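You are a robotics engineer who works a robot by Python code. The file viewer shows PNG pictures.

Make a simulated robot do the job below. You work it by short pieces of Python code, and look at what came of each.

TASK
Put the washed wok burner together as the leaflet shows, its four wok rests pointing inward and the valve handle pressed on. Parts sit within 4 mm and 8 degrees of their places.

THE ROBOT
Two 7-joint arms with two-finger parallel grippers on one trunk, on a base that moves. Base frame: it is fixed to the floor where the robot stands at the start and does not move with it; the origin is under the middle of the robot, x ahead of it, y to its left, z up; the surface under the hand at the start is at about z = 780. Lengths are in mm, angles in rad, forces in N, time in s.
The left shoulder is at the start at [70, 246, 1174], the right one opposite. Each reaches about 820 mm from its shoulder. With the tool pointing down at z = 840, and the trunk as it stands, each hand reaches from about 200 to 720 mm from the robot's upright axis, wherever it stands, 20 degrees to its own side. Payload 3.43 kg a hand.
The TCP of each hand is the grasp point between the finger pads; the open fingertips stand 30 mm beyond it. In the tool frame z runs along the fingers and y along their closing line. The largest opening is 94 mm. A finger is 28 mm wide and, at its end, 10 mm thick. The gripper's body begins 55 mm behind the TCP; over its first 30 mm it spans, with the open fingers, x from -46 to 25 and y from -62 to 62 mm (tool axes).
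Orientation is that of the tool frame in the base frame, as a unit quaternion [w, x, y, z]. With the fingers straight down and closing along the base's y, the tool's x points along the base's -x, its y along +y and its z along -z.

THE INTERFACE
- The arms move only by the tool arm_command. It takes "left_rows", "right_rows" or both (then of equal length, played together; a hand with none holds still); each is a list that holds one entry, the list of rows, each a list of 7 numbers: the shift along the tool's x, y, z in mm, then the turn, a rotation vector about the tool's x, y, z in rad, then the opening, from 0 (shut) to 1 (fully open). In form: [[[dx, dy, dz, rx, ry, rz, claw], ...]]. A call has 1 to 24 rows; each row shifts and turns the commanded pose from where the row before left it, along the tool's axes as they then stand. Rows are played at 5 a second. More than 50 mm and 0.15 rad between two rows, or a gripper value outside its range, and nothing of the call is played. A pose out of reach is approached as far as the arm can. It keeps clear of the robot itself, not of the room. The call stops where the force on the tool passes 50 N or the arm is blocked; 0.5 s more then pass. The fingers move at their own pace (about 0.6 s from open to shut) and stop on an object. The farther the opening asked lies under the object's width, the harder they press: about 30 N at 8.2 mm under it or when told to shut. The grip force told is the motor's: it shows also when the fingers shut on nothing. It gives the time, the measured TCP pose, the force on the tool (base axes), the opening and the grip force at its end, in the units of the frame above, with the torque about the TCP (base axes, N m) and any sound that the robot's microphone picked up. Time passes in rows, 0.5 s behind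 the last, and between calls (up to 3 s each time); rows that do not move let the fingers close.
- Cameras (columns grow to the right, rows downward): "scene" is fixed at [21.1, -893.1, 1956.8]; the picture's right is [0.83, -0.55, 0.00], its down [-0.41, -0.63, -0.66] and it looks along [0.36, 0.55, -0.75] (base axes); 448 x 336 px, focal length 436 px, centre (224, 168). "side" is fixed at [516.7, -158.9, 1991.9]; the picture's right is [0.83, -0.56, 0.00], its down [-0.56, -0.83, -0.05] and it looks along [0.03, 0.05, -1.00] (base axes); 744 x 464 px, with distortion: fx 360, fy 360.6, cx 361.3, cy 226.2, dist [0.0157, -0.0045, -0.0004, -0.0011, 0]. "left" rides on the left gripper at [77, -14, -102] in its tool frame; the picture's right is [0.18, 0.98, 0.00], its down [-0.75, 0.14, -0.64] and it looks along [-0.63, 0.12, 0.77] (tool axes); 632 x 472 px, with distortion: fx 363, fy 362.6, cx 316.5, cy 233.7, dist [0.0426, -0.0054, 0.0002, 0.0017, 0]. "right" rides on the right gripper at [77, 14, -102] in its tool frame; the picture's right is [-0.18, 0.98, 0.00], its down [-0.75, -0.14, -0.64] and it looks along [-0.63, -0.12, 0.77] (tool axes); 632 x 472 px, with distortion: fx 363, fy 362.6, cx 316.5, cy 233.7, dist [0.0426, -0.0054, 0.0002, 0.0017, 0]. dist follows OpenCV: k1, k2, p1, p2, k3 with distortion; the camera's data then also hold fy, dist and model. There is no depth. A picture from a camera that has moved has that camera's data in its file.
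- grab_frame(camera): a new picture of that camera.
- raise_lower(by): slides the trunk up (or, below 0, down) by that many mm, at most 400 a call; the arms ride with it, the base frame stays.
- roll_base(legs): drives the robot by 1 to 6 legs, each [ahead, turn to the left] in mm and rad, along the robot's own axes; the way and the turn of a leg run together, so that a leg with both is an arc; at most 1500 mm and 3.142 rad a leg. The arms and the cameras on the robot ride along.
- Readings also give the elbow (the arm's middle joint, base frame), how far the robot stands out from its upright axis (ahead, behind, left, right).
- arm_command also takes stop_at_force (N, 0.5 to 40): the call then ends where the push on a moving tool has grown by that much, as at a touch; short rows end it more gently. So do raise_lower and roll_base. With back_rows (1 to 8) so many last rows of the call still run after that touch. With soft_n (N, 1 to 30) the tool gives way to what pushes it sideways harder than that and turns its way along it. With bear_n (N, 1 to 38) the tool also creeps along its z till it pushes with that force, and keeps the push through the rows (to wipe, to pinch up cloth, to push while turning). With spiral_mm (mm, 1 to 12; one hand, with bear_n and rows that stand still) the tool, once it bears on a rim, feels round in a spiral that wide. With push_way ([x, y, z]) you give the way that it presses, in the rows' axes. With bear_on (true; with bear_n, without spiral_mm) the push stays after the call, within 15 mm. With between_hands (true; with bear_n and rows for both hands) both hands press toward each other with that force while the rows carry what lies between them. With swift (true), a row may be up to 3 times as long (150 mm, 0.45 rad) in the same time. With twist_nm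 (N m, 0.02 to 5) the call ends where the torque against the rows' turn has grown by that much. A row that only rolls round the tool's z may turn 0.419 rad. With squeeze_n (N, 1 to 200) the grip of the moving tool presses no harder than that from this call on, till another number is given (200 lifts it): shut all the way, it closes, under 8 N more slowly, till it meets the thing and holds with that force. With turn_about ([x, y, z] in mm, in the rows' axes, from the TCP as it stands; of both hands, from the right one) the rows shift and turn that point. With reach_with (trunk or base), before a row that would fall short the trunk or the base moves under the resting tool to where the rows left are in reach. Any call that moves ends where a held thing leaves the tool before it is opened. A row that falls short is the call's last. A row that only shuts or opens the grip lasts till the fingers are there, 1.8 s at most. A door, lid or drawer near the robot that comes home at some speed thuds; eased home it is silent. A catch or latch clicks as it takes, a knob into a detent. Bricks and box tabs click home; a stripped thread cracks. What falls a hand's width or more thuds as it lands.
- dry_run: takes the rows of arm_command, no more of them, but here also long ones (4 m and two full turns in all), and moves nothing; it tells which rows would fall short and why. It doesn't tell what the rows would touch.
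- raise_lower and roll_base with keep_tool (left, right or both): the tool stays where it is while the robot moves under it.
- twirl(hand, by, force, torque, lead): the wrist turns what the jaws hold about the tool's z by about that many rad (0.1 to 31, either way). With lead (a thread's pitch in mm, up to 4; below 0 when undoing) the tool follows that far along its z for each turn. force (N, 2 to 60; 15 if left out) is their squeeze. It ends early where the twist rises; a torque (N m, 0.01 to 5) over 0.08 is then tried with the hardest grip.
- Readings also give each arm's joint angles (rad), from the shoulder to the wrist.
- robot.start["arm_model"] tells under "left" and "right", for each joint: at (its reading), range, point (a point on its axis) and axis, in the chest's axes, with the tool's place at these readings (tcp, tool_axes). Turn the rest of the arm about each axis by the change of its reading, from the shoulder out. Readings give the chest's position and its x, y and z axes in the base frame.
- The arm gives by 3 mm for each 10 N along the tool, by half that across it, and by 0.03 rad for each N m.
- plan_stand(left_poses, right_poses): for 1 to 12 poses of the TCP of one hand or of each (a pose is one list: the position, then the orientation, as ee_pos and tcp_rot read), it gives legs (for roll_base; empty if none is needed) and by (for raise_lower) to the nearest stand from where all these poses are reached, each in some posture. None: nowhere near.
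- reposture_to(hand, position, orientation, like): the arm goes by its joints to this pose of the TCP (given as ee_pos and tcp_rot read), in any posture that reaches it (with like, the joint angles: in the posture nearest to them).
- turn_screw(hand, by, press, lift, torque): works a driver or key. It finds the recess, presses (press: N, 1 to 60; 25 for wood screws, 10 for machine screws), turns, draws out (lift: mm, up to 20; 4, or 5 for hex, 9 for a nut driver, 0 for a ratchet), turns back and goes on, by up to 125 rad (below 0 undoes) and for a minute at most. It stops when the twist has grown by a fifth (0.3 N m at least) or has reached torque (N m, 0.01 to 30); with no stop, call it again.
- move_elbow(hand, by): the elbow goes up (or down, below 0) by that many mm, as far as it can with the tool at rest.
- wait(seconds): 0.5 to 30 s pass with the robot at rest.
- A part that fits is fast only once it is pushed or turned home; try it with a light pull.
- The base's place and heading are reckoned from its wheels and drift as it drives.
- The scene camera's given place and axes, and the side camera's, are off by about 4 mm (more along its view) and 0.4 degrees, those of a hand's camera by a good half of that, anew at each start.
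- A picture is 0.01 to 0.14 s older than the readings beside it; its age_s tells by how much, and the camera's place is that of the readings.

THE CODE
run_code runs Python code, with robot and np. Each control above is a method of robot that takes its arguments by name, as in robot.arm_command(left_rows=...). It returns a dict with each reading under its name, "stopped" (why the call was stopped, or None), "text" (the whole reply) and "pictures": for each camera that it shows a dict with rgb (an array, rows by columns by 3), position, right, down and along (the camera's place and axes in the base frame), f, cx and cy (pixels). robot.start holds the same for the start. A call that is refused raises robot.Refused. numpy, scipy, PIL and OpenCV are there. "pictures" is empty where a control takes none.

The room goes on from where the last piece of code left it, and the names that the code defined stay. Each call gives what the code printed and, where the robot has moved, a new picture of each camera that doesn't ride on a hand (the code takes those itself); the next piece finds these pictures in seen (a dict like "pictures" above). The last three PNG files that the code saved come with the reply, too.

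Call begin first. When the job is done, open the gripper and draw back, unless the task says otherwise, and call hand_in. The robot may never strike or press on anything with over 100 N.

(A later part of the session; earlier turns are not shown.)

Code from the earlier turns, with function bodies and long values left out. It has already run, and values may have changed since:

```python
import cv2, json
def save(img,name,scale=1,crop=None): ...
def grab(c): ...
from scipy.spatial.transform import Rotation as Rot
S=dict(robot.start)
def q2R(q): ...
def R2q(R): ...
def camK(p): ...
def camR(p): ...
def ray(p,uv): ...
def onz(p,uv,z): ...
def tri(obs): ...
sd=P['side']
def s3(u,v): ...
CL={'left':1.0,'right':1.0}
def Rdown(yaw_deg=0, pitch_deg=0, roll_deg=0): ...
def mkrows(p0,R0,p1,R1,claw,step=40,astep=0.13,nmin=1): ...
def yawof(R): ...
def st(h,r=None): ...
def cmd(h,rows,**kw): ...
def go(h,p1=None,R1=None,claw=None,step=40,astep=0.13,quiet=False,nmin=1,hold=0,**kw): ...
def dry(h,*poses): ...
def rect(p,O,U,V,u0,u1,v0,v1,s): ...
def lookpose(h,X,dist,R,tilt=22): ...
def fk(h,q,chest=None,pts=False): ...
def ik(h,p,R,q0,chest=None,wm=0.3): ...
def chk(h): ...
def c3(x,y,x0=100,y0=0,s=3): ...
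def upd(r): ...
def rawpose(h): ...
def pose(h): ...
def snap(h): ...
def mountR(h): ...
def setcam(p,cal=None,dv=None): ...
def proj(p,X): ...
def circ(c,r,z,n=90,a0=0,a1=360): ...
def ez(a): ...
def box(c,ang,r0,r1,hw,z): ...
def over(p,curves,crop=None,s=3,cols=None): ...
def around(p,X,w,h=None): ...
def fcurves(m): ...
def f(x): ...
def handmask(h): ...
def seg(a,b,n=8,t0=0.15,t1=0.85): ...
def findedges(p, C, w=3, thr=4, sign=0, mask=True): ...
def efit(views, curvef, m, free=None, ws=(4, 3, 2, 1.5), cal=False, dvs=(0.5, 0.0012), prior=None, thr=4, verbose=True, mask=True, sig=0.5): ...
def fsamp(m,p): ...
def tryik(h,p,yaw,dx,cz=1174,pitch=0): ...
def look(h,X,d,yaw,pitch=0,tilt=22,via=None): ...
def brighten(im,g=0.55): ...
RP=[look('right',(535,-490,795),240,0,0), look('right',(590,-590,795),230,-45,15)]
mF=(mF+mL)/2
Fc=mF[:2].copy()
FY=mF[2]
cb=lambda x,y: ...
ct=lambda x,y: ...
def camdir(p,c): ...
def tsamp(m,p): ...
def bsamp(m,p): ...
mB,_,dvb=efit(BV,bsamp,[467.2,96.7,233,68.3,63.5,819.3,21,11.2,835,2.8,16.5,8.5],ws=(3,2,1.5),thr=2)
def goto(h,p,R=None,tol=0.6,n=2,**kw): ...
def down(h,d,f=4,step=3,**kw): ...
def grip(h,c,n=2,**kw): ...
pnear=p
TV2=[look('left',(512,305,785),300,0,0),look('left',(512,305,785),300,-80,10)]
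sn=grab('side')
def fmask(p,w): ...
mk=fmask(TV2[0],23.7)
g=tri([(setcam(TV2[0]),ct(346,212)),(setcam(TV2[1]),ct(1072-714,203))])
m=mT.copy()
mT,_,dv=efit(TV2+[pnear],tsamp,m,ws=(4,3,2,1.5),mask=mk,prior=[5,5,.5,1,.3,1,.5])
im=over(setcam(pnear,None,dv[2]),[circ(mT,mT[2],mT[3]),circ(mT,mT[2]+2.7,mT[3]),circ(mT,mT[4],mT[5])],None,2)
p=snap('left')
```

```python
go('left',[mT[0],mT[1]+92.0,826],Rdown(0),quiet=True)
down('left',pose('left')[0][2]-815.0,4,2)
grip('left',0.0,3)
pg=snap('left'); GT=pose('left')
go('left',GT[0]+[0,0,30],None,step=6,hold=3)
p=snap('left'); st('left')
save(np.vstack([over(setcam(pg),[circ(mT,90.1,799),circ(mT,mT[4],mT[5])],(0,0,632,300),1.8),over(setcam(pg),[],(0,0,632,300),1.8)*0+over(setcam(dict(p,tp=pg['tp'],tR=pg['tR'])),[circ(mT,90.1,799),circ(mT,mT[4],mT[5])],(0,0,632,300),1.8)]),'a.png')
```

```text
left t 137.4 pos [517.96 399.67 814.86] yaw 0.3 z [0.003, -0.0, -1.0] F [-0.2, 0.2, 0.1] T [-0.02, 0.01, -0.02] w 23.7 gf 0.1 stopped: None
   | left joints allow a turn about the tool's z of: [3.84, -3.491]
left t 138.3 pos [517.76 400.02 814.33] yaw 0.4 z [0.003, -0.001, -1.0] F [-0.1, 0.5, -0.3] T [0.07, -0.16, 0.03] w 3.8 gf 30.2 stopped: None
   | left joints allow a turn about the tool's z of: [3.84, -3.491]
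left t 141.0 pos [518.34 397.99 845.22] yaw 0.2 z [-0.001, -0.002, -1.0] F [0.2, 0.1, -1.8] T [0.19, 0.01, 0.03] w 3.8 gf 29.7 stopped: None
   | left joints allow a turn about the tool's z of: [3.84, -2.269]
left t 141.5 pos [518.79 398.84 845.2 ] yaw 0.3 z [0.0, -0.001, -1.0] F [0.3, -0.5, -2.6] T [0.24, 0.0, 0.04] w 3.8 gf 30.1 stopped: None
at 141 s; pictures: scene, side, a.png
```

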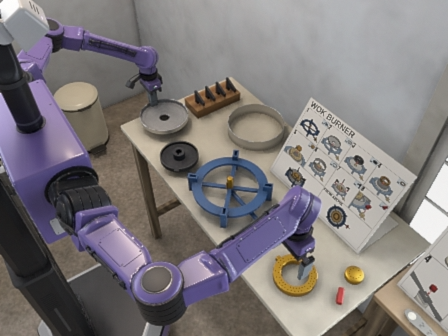

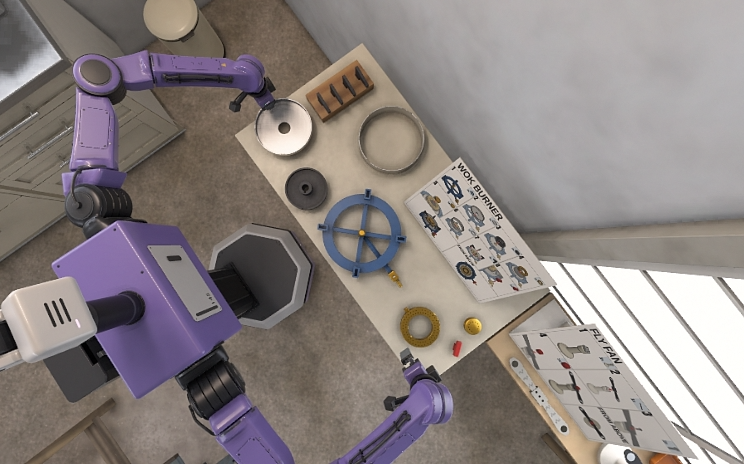

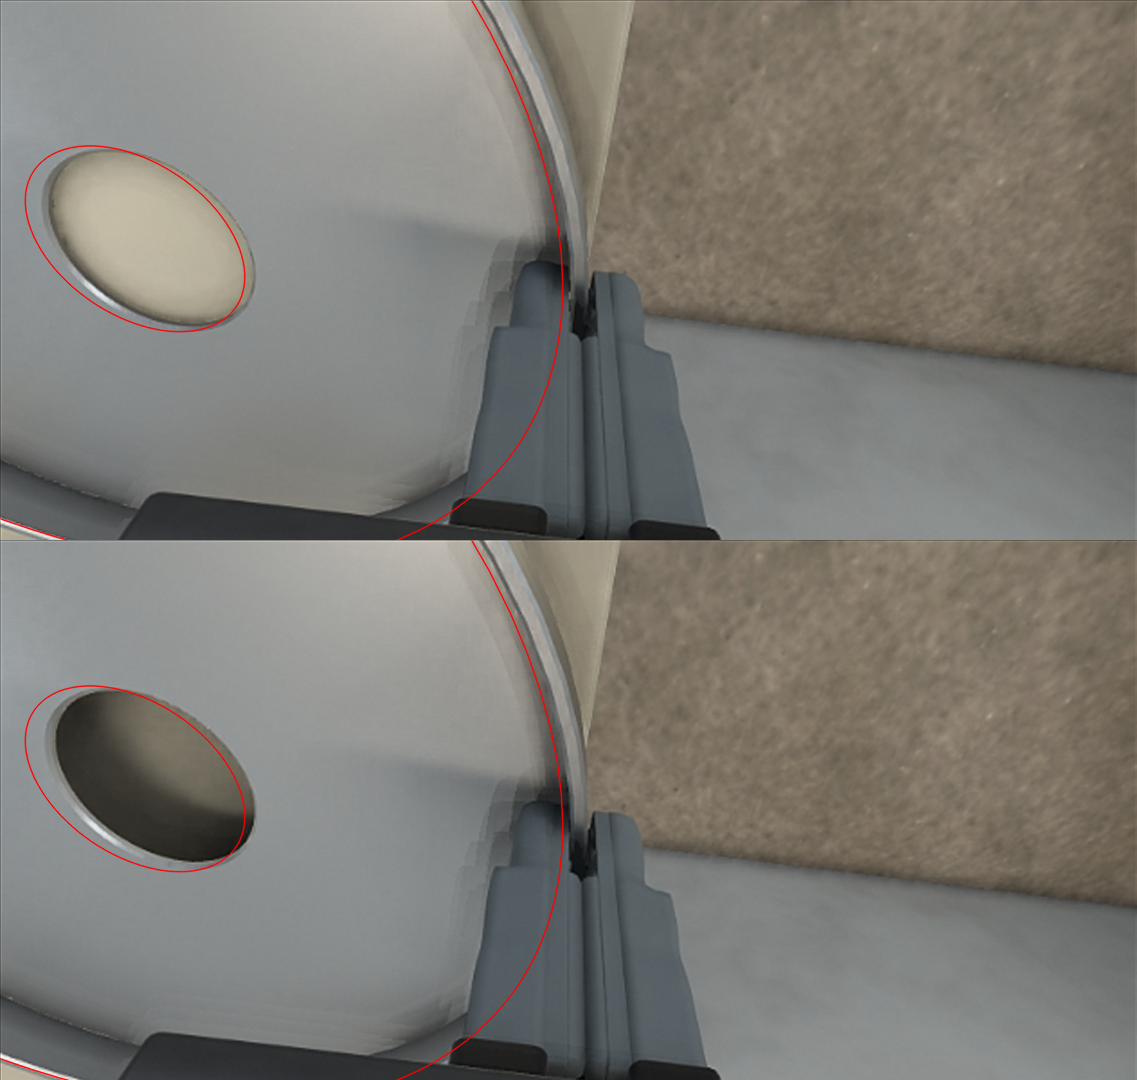

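```python
def intool(p):
    q=dict(p); q['tp']=np.zeros(3); q['tR']=Rdown(0); return q
def xf(C,c,rv): return Rot.from_rotvec(rv).apply(C)+c
def trayh(m,p):
    o=(0,0); cs=[circ(o,m[5],2.5,40,0,360),circ(o,90.2,18,20,100,165),circ(o,93,18,20,100,165),circ(o,90.2,18,10,-15,10)]
    return [xf(C,m[:3],[m[3],m[4],0]) for C in cs]
q=intool(p); mk=fmask(p,4)
mh,_,_=efit([q],trayh,[0.8,-91.3,-34.5,0,0,20.3],ws=(4,3,2,1.5),mask=mk,dvs=(0.01,1e-5),prior=[3,1,2,0.03,0.03,0.4])
print(np.degrees(mh[3:5]))
save(over(setcam(q),trayh(mh,q),(0,0,632,330),2),'a.png')
go('left',[519,399,945],Rdown(0),step=20)
tgt=np.r_[Fc-mh[:2],945]
go('left',tgt,Rdown(0),step=25)
goto('left',np.r_[tgt[:2],912],Rdown(0),step=10)
p=snap('left')
def held(cs,p): return [ (np.array(C)@Rdown(0))@p['tR'].T+p['tp'] for C in cs]
save(over(setcam(p),fcurves(mF)+held(trayh(mh,p),p),(0,0,632,330),2),'b.png')
```

```text
m [  0.35 -90.83 -35.59   0.02   0.01  19.62] 
sd [0.23 0.23 0.4  0.01 0.01 0.06]
n,medres [(55, 0.09)]
[1.22 0.74]
left t 143.0 pos [517.88 398.8  945.29] yaw -0.1 z [-0.002, -0.003, -1.0] F [1.7, 0.6, -2.1] T [0.27, 0.01, 0.01] w 3.8 gf 30.1 stopped: None
   | left joints allow a turn about the tool's z of: [4.014, -3.491]
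left t 147.2 pos [537.25 -39.31 943.36] yaw -0.2 z [0.001, 0.003, -1.0] F [0.4, 0.0, -1.9] T [0.21, -0.01, 0.0] w 3.8 gf 30.5 stopped: None
   | left joints allow a turn about the tool's z of: [4.887, -1.92]
left t 149.5 pos [536.9  -37.9  911.94] yaw -0.3 z [-0.003, -0.002, -1.0] F [-0.6, -0.5, -1.7] T [0.18, 0.0, 0.01] w 3.8 gf 30.5 stopped: None
   | left joints allow a turn about the tool's z of: [4.712, -1.92]
at 150 s; pictures: scene, side, a.png, b.png
```

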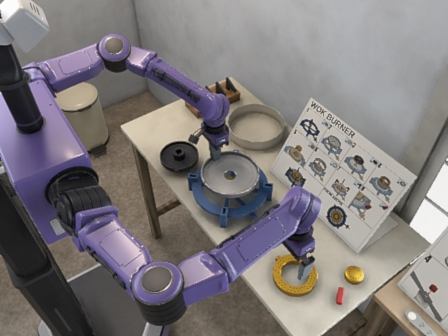

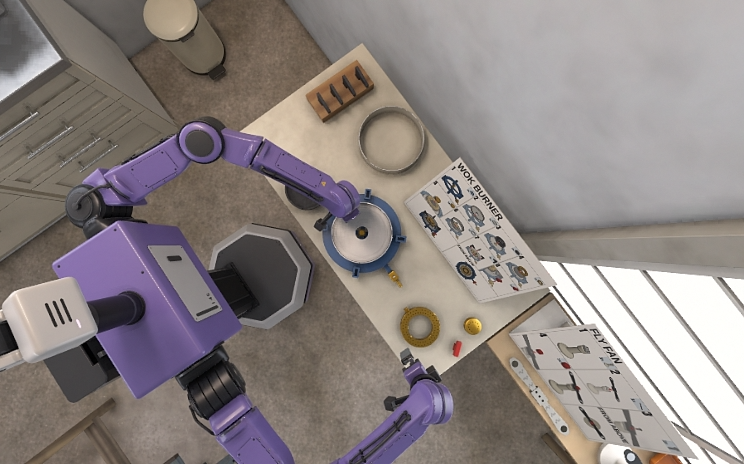

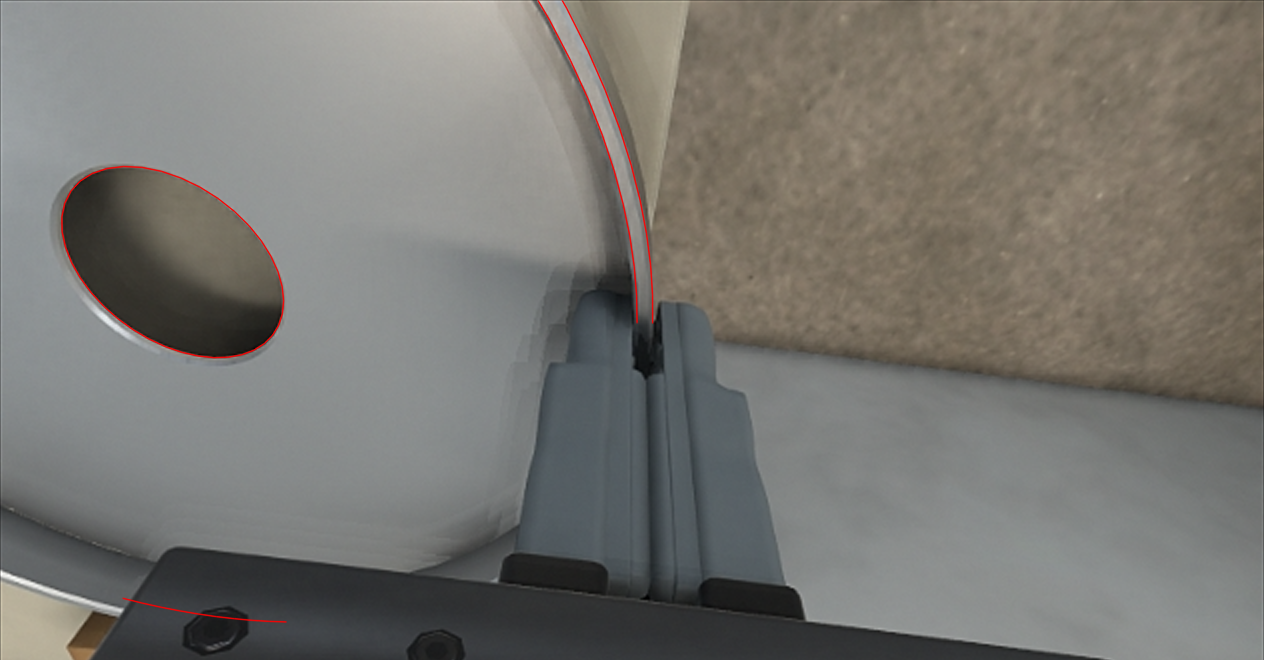

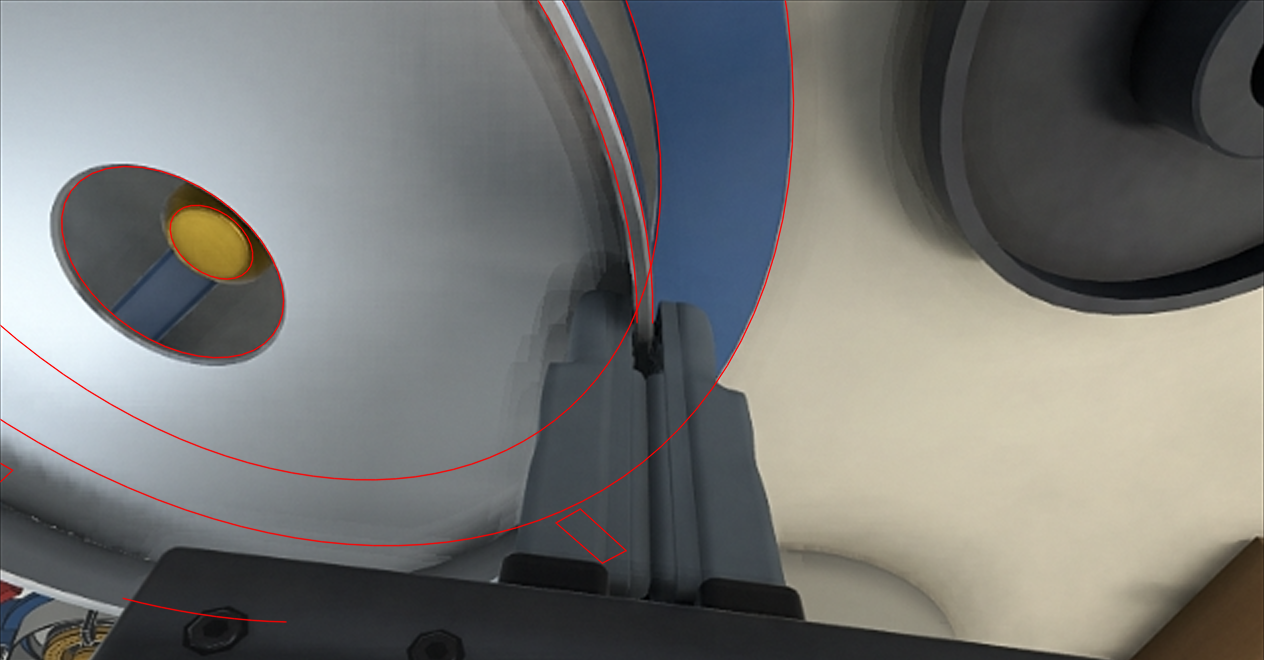

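```python
goto('left',np.r_[tgt[:2]+[0,0.2],872],Rdown(0),step=8)
down('left',16,3,1.5)
p=snap('left')
save(over(setcam(p),fcurves(mF)+held(trayh(mh,p),p),(0,0,632,330),2),'b.png')
```

```text
left t 152.6 pos [537.43 -36.86 871.79] yaw -0.2 z [0.001, -0.001, -1.0] F [-0.4, -0.4, -3.0] T [0.18, 0.0, -0.02] w 3.8 gf 30.2 stopped: None
   | left joints allow a turn about the tool's z of: [4.538, -1.92]
left t 155.1 pos [537.26 -37.33 860.56] yaw -0.2 z [-0.0, -0.001, -1.0] F [-0.2, 0.2, -2.6] T [0.24, 0.04, -0.02] w 3.8 gf 29.8 stopped: stopped in row 10 (left hand): the force on the tool changed by as much as was asked; the commanded pose now lies on the row's line, as far along as the tool got
   | left joints allow a turn about the tool's z of: [4.538, -1.92]
   | stopped in row 10 (left hand): the force on the tool changed by as much as was asked; the commanded pose now lies on the row's line, as far along as the tool got
at 156 s; pictures: scene, side, b.png
```

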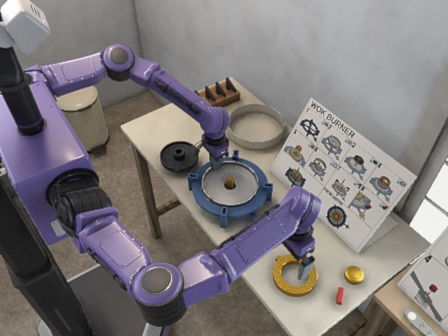

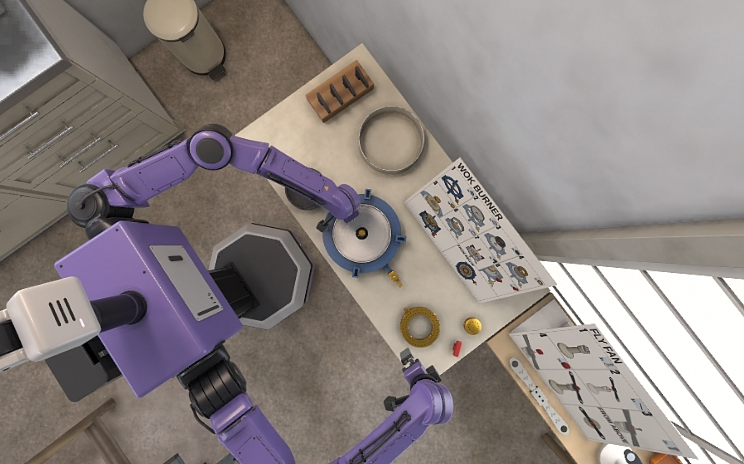

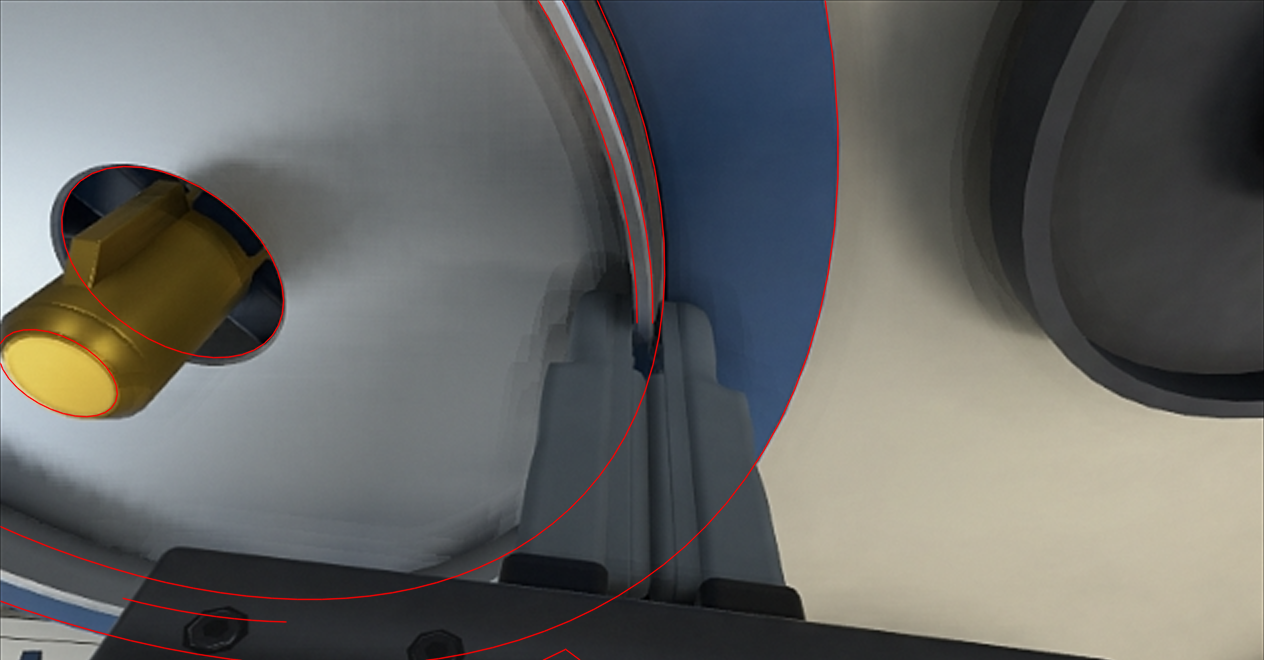

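```python
cmd('left',[[0,0,-0.7,0,0,0,0.0]])
grip('left',0.075,2); grip('left',0.2,2)
go('left',pose('left')[0]+[0,0,70],None,step=15,quiet=True)
CL['left']=1.0
TV3=[look('left',np.r_[Fc,830],300,0,0),look('left',np.r_[Fc,830],290,-90,25)]
m=np.array([Fc[0],Fc[1],90.2,838,20.3,822.5,90.2])
mT3,_,dv=efit(TV3,tsamp,m,ws=(4,3,2,1.5),prior=[5,5,.3,3,.3,3,.3])
save(np.hstack([over(setcam(p,None,d),tsamp(mT3,p)+fcurves(mF),(110,0,530,300),1.7) for p,d in zip(TV3,dv)]),'a.png')
mm,_,_=efit(TV3,fsamp,mF,free=[0,1,2],ws=(3,2,1.5))
```

```text
left t 157.1 pos [536.76 -36.79 861.15] yaw -0.2 z [-0.001, -0.0, -1.0] F [0.2, 0.6, 0.3] T [0.02, 0.0, -0.03] w 6.2 gf 0.1 stopped: None
   | left joints allow a turn about the tool's z of: [4.538, -1.92]
left t 157.9 pos [537.23 -36.63 861.28] yaw -0.2 z [-0.001, -0.0, -1.0] F [-0.5, 0.2, 0.1] T [0.01, 0.01, -0.01] w 19.1 gf 0.2 stopped: None
   | left joints allow a turn about the tool's z of: [4.538, -1.92]
m [ 538.22 -128.62   90.24  839.89   20.35  823.62   90.31] 
sd [0.44 0.48 0.23 0.6  0.18 0.62 0.25]
n,medres [(93, 0.23), (87, 0.17)]
m [ 538.28 -128.04    2.72  126.99   95.56  830.36  113.83  136.62    4.89  852.81    7.98  864.72] 
sd [0.39 0.38 0.07]
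n,medres [(128, 0.12), (148, 0.16)]
at 165 s; pictures: scene, side, a.png
```

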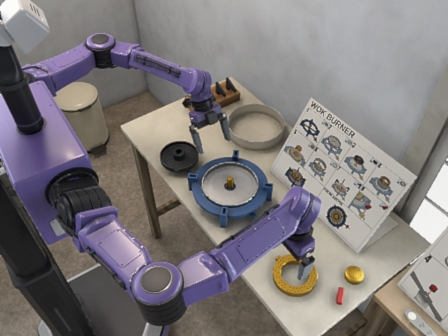

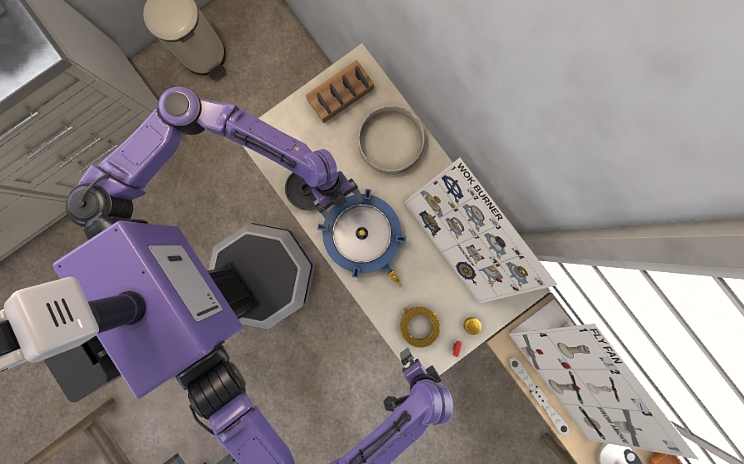

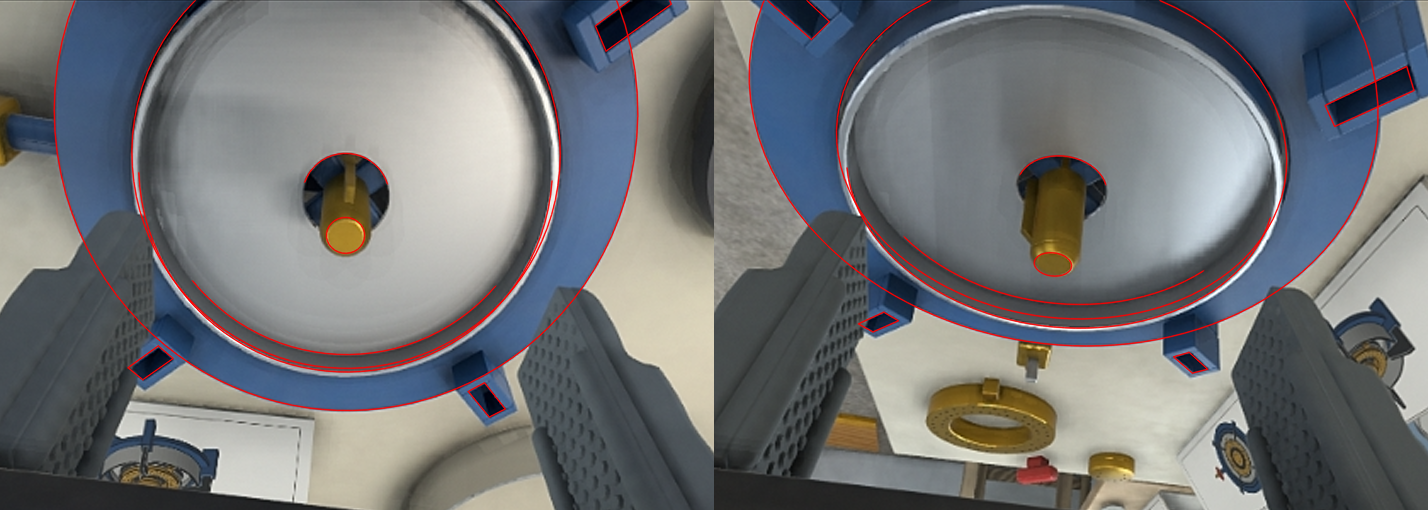

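```python
go('left',pose('left')[0]+[0,0,20],None,quiet=True)
yb=mB[2]-180
go('left',[mB[0],mB[1],950],Rdown(yb),claw=0.75)
goto('left',[mB[0],mB[1],885],Rdown(yb))
p=snap('left'); mk=fmask(p,S['left_gripper_width'])
m2,_,_=efit([p],bsamp,mB,free=[0,1,2],ws=(4,3,2,1.5),thr=2,mask=mk,dvs=(0.01,1e-5))
save(brighten(over(setcam(p),bsamp(m2,p),(0,0,632,330),2)),'a.png')
```

```text
left t 170.1 pos [467.96  98.6  950.05] yaw 52.8 z [-0.001, -0.003, -1.0] F [0.2, 0.5, -0.9] T [0.01, -0.02, 0.02] w 70.8 gf 0.0 stopped: None
   | left joints allow a turn about the tool's z of: [6.109, -1.571]
left t 172.1 pos [468.08  97.04 884.46] yaw 52.5 z [0.0, -0.001, -1.0] F [0.2, -0.4, 0.5] T [0.0, 0.0, -0.01] w 70.8 gf 0.1 stopped: None
   | left joints allow a turn about the tool's z of: [5.76, -1.571]
m [468.09  96.25 232.79  69.02  64.06 819.62  22.    11.45 835.37   3.14  16.79   8.44] 
sd [0.07 0.07 0.63]
n,medres [(131, 0.43)]
at 173 s; pictures: scene, side, a.png
```

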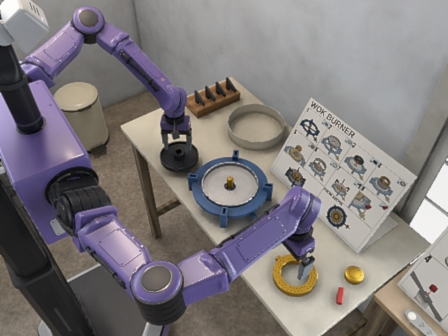

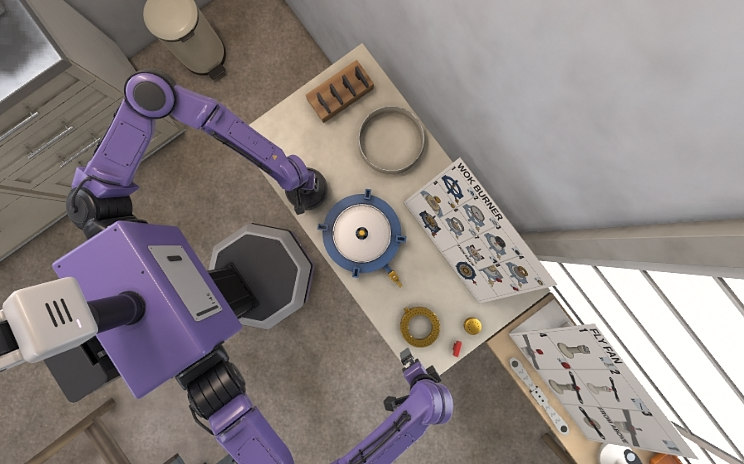

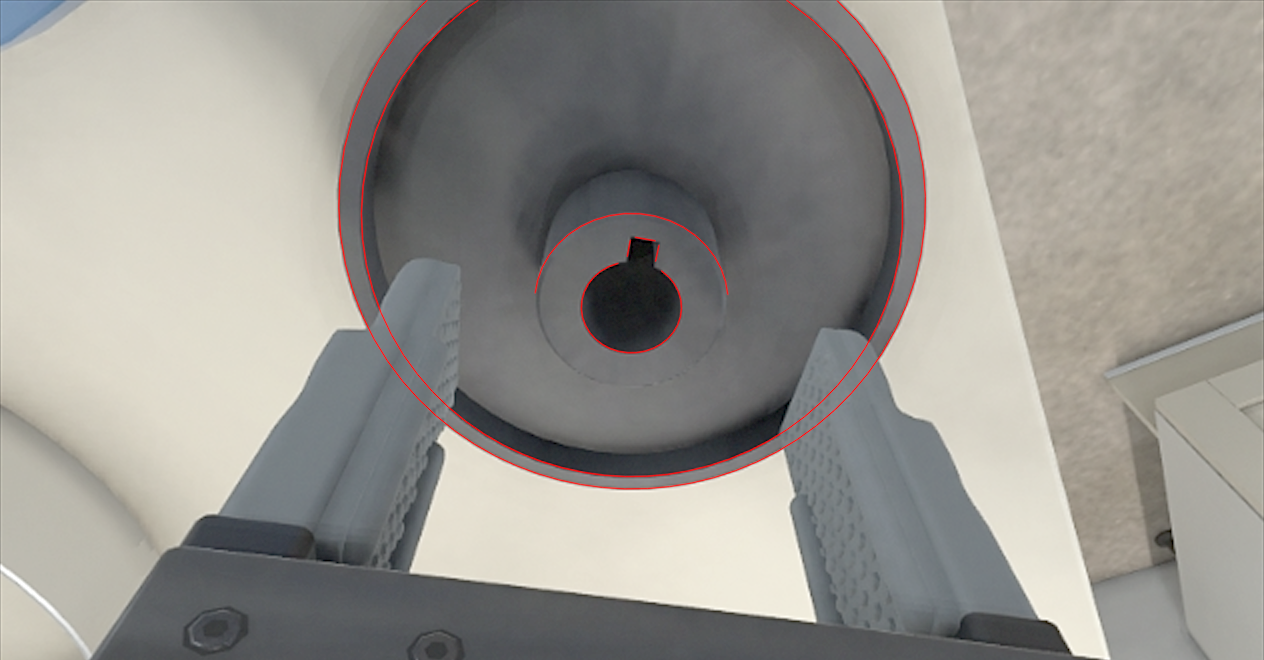

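```python
goto('left',[467.8,96.5,858],Rdown(yb),step=10,claw=0.62)
r=down('left',pose('left')[0][2]-841,4,2)
grip('left',0.0,3)
pg=snap('left'); GB=pose('left')
go('left',GB[0]+[0,0,25],None,step=5,hold=3)
p=snap('left'); st('left')
def bowlh(m,p):
    mm=mB.copy(); mm[0]=0;mm[1]=0;mm[2]=180; mm[5]-=mB[8]; mm[8]=0
    c=(0,0); k=box(c,180,mm[7],mm[10],mm[9],0); n=box(c,180,mm[4]-0.5,mm[3]-0.5,mm[11],mm[5])
    cs=[circ(c,mm[3],mm[5],60,192,528),circ(c,mm[4],mm[5],60,192,528),circ(c,mm[6],0,20,110,250),circ(c,mm[7],0,30,205,515),seg(k[0],k[1],5),seg(k[1],k[2],5),seg(k[2],k[3],5),seg(n[0],n[1],4),seg(n[2],n[3],4)]
    return [xf(C,m[:3],m[3:6]) for C in cs]
mk=fmask(p,S['left_gripper_width'])
for pp in (pg,p):
    q=intool(pp); mh,_,_=efit([q],bowlh,[0,0,835.4-GB[0][2],0,0,0],ws=(5,3,2,1.5),mask=mk,thr=2,dvs=(0.01,1e-5),prior=[3,2,2,0.02,0.02,0.03]); print(np.degrees(mh[3:]))
save(brighten(over(setcam(q),bowlh(mh,q),(0,0,632,330),2)),'a.png')
```

```text
left t 175.2 pos [467.65  96.85 858.15] yaw 52.6 z [-0.003, -0.002, -1.0] F [0.3, 0.8, 0.3] T [0.01, -0.02, 0.01] w 57.9 gf 0.1 stopped: None
   | left joints allow a turn about the tool's z of: [5.585, -1.571]
left t 177.4 pos [468.54  97.18 840.52] yaw 52.6 z [-0.003, -0.0, -1.0] F [0.6, 0.1, 0.6] T [-0.01, -0.01, -0.01] w 57.9 gf 0.1 stopped: None
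   | left joints allow a turn about the tool's z of: [5.585, -1.571]
left t 178.4 pos [468.29  96.68 840.38] yaw 52.5 z [-0.003, -0.0, -1.0] F [1.0, -1.2, 0.8] T [0.1, 0.07, -0.03] w 42.4 gf 30.0 stopped: None
   | left joints allow a turn about the tool's z of: [5.585, -1.571]
left t 181.1 pos [470.29  97.15 864.71] yaw 52.6 z [-0.004, -0.001, -1.0] F [0.4, -0.1, -12.9] T [0.03, 0.01, -0.01] w 42.4 gf 30.1 stopped: None
   | left joints allow a turn about the tool's z of: [5.585, -1.571]
left t 181.6 pos [468.66  97.08 865.24] yaw 52.6 z [-0.004, -0.002, -1.0] F [1.0, -0.5, -12.5] T [0.01, -0.04, 0.01] w 42.4 gf 29.4 stopped: None
m [-0.9  -0.32 -5.54 -0.   -0.01  0.  ] 
sd [0.08 0.07 0.13 0.   0.   0.01]
n,medres [(111, 0.14)]
[-0.01 -0.34  0.03]
m [-0.9  -0.33 -5.54  0.   -0.01 -0.  ] 
sd [0.08 0.07 0.13 0.   0.   0.01]
n,medres [(111, 0.13)]
[ 0.01 -0.35 -0.01]
at 182 s; pictures: scene, side, a.png
```

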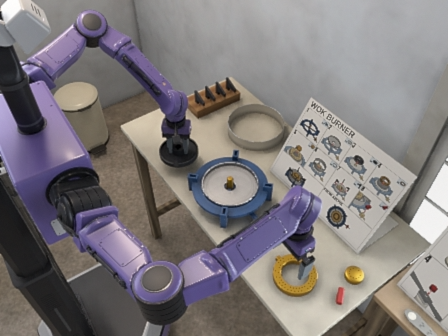

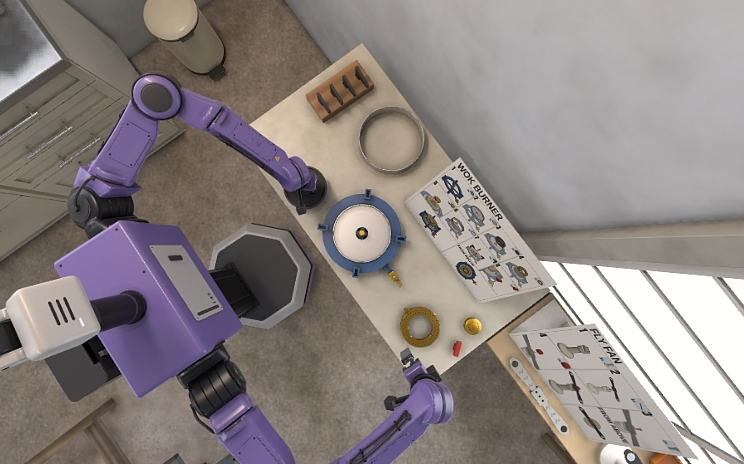

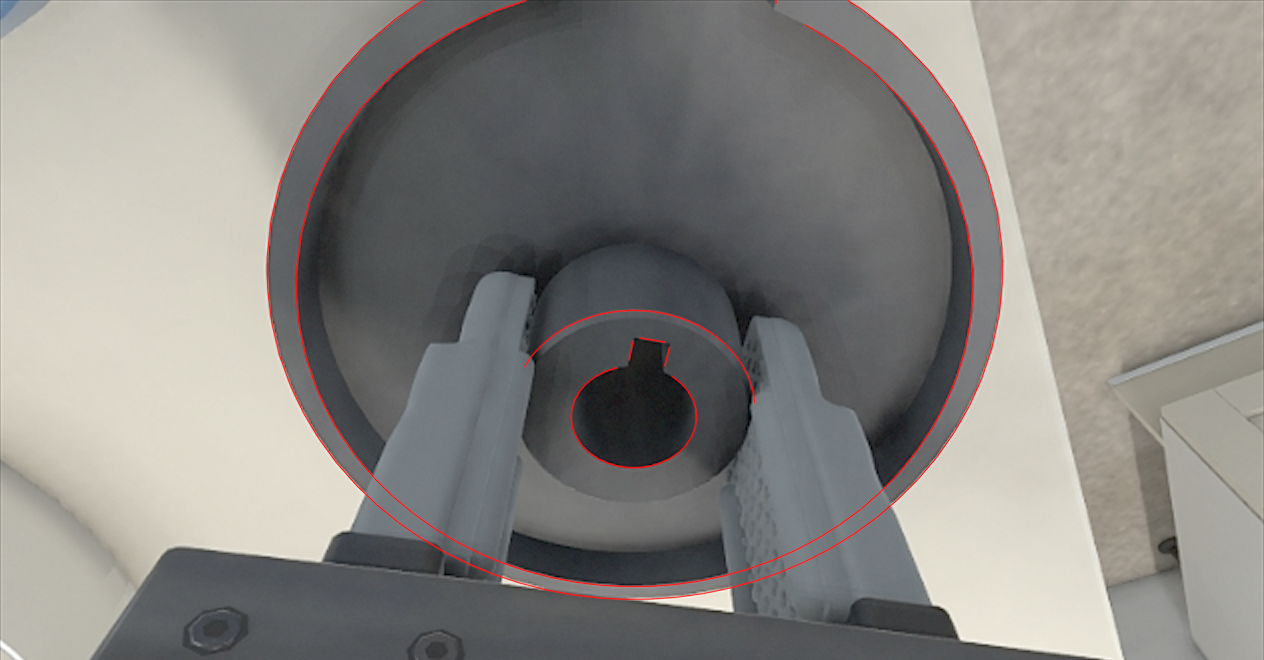

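```python
go('left',[468,97,950],Rdown(yb),step=12,quiet=True)
Rb=Rdown(FY)
tb=np.r_[Fc-Rot.from_euler('z',FY,degrees=True).apply([-0.65,-0.3,0])[:2],950]
go('left',tb,Rb,step=18,astep=0.08)
goto('left',np.r_[tb[:2],931],Rb,step=6)
p=snap('left'); st('left')
def hullmask(p,cs):
    m=np.zeros((472,632),np.uint8); cv2.fillConvexPoly(m,cv2.convexHull(proj(setcam(p),np.vstack(cs)).astype(np.int32)),1); return cv2.dilate(m,np.ones((7,7),np.uint8))>0
mk2=mk|hullmask(p,held(bowlh(mh,p),p))
mm,_,_=efit([p],fsamp,mF,free=[0,1,2],ws=(3,2,1.5),mask=mk2,dvs=(0.01,1e-5),prior=[3,3,0.3]+[1]*9)
save(brighten(over(setcam(p),held(bowlh(mh,p),p)+fcurves(mF),(0,0,632,330),2),0.7),'a.png')
```

```text
left t 187.1 pos [ 539.09 -128.57  948.63] yaw 2.6 z [0.001, 0.002, -1.0] F [-0.7, -0.4, -12.4] T [0.03, -0.01, 0.01] w 42.4 gf 30.0 stopped: None
   | left joints allow a turn about the tool's z of: [4.712, -1.571]
left t 189.8 pos [ 538.25 -127.31  931.91] yaw 2.6 z [0.0, 0.004, -1.0] F [0.5, -0.8, -12.4] T [0.0, -0.03, 0.01] w 42.4 gf 29.8 stopped: None
   | left joints allow a turn about the tool's z of: [4.712, -1.571]
left t 190.3 pos [ 538.17 -127.34  931.86] yaw 2.5 z [0.001, 0.004, -1.0] F [0.2, 0.0, -12.6] T [0.01, 0.02, -0.02] w 42.4 gf 30.3 stopped: None
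m [ 538.8  -128.55    2.62  126.99   95.56  830.36  113.83  136.62    4.89  852.81    7.98  864.72] 
sd [0.35 0.13 0.3 ]
n,medres [(25, 0.23)]
at 190 s; pictures: scene, side, a.png
```

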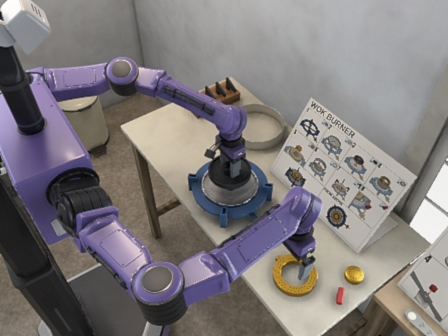

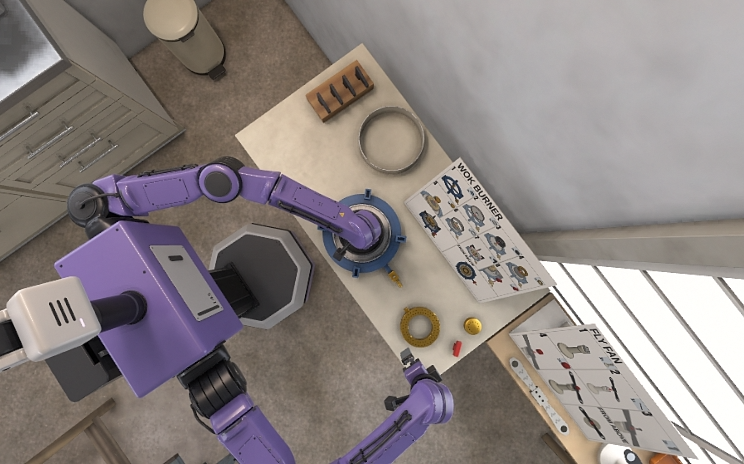

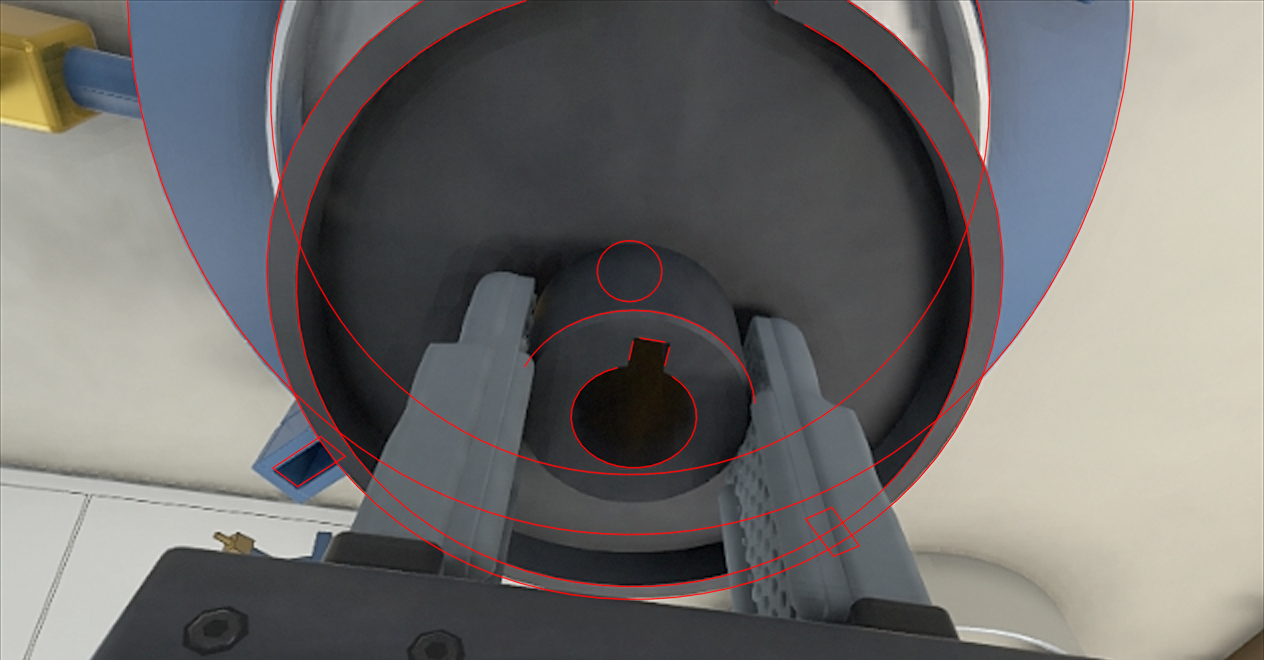

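```python
def shift(h,d,n=1,dyaw=0,**kw):
    p,R=pose(h); v=R.T@(np.array(d,float)/n); w=R.T@np.array([0,0,np.radians(dyaw)/n])
    r=cmd(h,[[float(x) for x in v]+[float(x) for x in w]+[float(CL[h])]]*n,**kw); return r
shift('left',[0.5,-1.1,-2]); st('left')
r=down('left',56,6,2)
p=snap('left'); st('left')
save(brighten(over(setcam(p),held(bowlh(mh,p),p)+fcurves(mF),(0,0,632,330),2),0.7),'a.png')
```

```text
left t 190.9 pos [ 538.32 -129.12  929.46] yaw 2.6 z [0.001, 0.003, -1.0] F [0.6, 0.3, -12.7] T [0.01, -0.03, 0.0] w 42.4 gf 30.0 stopped: None
Traceback (most recent call last):
  File "code38", line 6, in <module>
    r=down('left',56,6,2)
  File "code28", line 14, in down
    r=cmd(h,[[float(v[0]),float(v[1]),float(v[2]),0,0,0,float(CL[h])]]*n,stop_at_force=f,**kw); st(h,r); return r
  File "code3", line 25, in cmd
    r=upd(robot.arm_command(**{h+'_rows':[rows]},**kw)); return r
          ~~~~~~~~~~~~~~~~~^^^^^^^^^^^^^^^^^^^^^^^^^^^
Refused: the rows must be a list of 1 to 24 entries
at 191 s; pictures: scene, side
```

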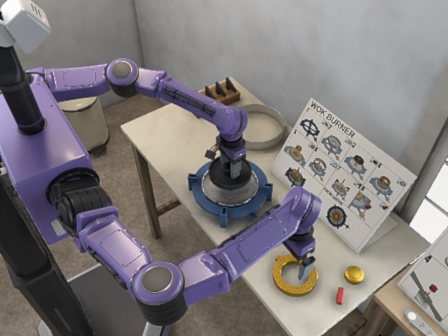

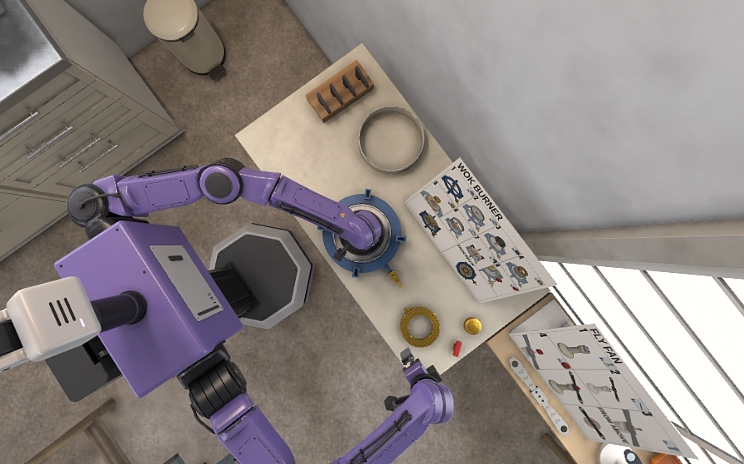

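```python
r=down('left',54,6,2.3)
p=snap('left'); st('left')
save(brighten(over(setcam(p),held(bowlh(mh,p),p)+fcurves(mF),(0,0,632,330),2),0.7),'a.png')
```

```text
left t 196.1 pos [ 537.61 -129.03  883.03] yaw 2.6 z [-0.004, -0.003, -1.0] F [0.5, -0.1, -10.4] T [0.0, -0.06, -0.01] w 42.4 gf 30.2 stopped: stopped in row 24 (left hand): the force on the tool changed by as much as was asked; the commanded pose now lies on the row's line, as far along as the tool got
   | left joints allow a turn about the tool's z of: [4.538, -1.571]
   | stopped in row 24 (left hand): the force on the tool changed by as much as was asked; the commanded pose now lies on the row's line, as far along as the tool got
left t 196.6 pos [ 537.66 -129.02  883.06] yaw 2.6 z [-0.004, -0.002, -1.0] F [-0.6, -0.8, -10.5] T [0.03, -0.02, -0.01] w 42.4 gf 30.3 stopped: None
at 197 s; pictures: scene, side, a.png
```

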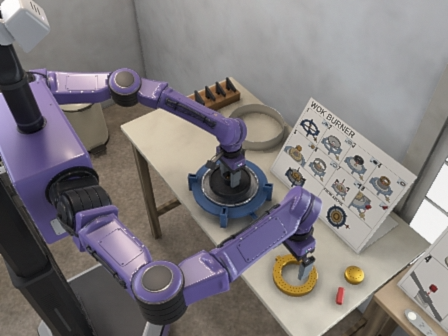

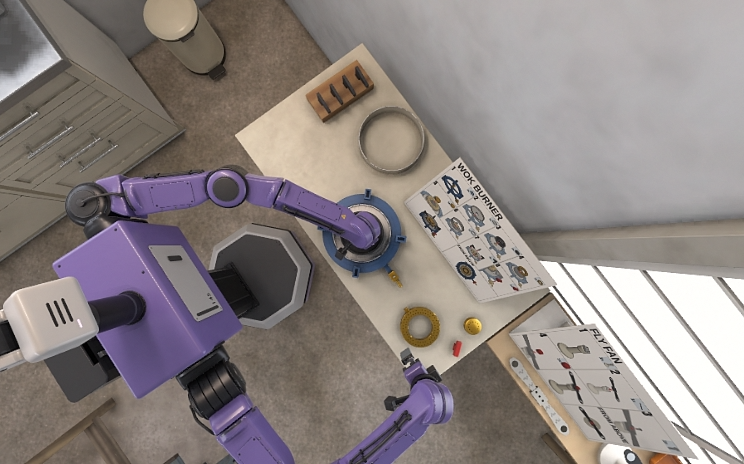

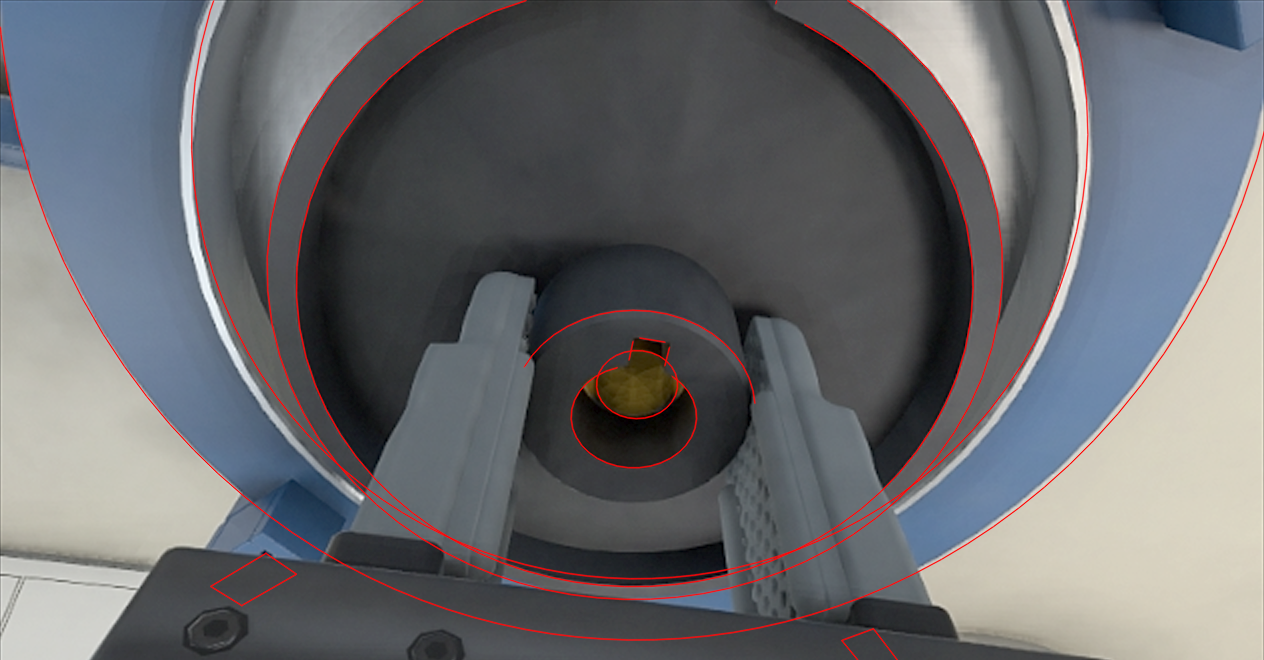

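```python
shift('left',[0,0,-2.5],3); upd(robot.wait(seconds=0.5)); st('left')
grip('left',0.62,3)
go('left',pose('left')[0]+[0,0,70],None,step=15,quiet=True)
CL['left']=1.0
BV2=[look('left',np.r_[Fc,860],250,0,0),look('left',np.r_[Fc,860],250,-90,20)]
m=mB.copy(); m[:2]=Fc; m[2]=FY+180; m[5]+=42.7; m[8]+=42.7
mB2,_,dv=efit(BV2,bsamp,m,ws=(4,3,2,1.5),thr=2,prior=[3,3,5,.3,.3,3,.2,.2,3,.2,.2,.2])
save(brighten(np.hstack([over(setcam(p,None,d),bsamp(mB2,p)+fcurves(mF),(110,0,530,300),1.7) for p,d in zip(BV2,dv)]),0.7),'a.png')
go('left',[520,230,1020],Rdown(0))
```

```text
left t 197.8 pos [ 537.59 -129.22  883.25] yaw 2.5 z [-0.002, -0.0, -1.0] F [1.6, -2.1, -5.1] T [0.11, -0.06, 0.03] w 42.4 gf 30.2 stopped: None
left t 200.3 pos [ 537.61 -129.    884.65] yaw 2.5 z [-0.005, -0.002, -1.0] F [-0.3, -0.7, 1.0] T [-0.01, 0.04, -0.01] w 58.6 gf 0.1 stopped: None
   | left joints allow a turn about the tool's z of: [4.538, -1.571]
m [ 537.07 -128.48  182.73   69.31   64.31  863.05   22.09   11.48  878.88    3.1    16.75    8.42] 
sd [0.39 0.4  0.22 0.16 0.15 0.58 0.11 0.08 0.56 0.12 0.14 0.16]
n,medres [(162, 0.08), (185, 0.11)]
left t 210.0 pos [ 519.27  230.04 1020.29] yaw 0.3 z [0.003, -0.002, -1.0] F [-0.4, -1.6, 0.4] T [0.0, -0.02, 0.03] w 94.0 gf 0.0 stopped: None
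   | left joints allow a turn about the tool's z of: [5.061, -2.967]
at 210 s; pictures: scene, side, a.png
```

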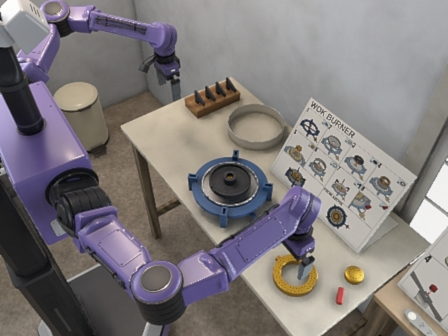

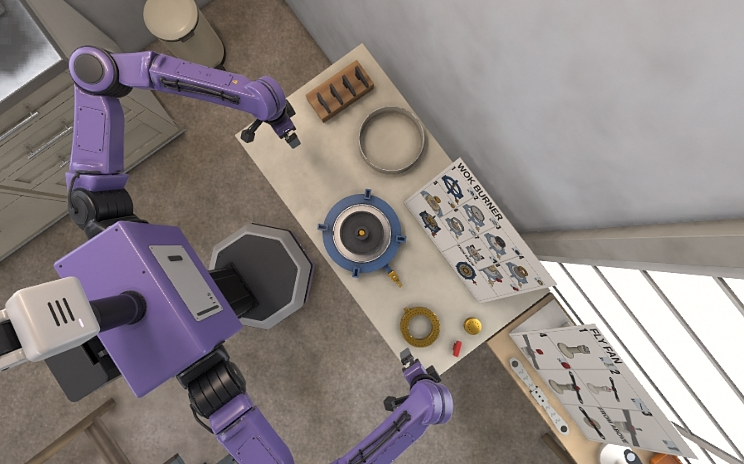

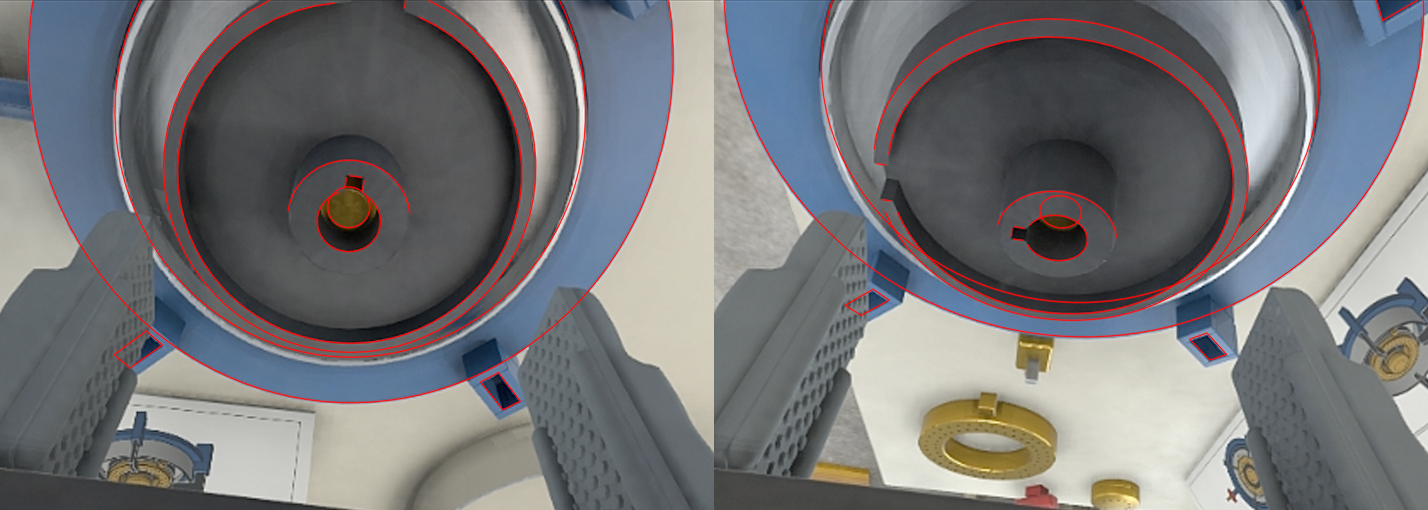

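```python
RV=[look('right',(530,-485,800),250,0,0),look('right',(530,-485,800),230,-90,20)]
q0=setcam(RP[0]); cr=lambda x,y:c3(x,y,110,0,3)
for z in (798,802):
  print([onz(q0,cr(*uv),z) for uv in [(265,260),(921,260),(383,280),(802,290),(975,165),(978,235)]])
save(np.hstack([over(setcam(p),[],(150,0,490,260),2.1) for p in RV]),'a.png')
```

```text
[array([ 504.26, -551.72,  798.  ]), array([ 527.73, -427.06,  798.  ]), array([ 511.9, -530.6,  798. ]), array([ 529.04, -450.04,  798.  ]), array([ 512.56, -417.41,  798.  ]), array([ 525.15, -416.44,  798.  ])]
[array([ 503.2 , -550.27,  802.  ]), array([ 526.24, -427.89,  802.  ]), array([ 510.71, -529.54,  802.  ]), array([ 527.53, -450.45,  802.  ]), array([ 511.35, -418.43,  802.  ]), array([ 523.71, -417.47,  802.  ])]
at 216 s; pictures: scene, side, a.png
```

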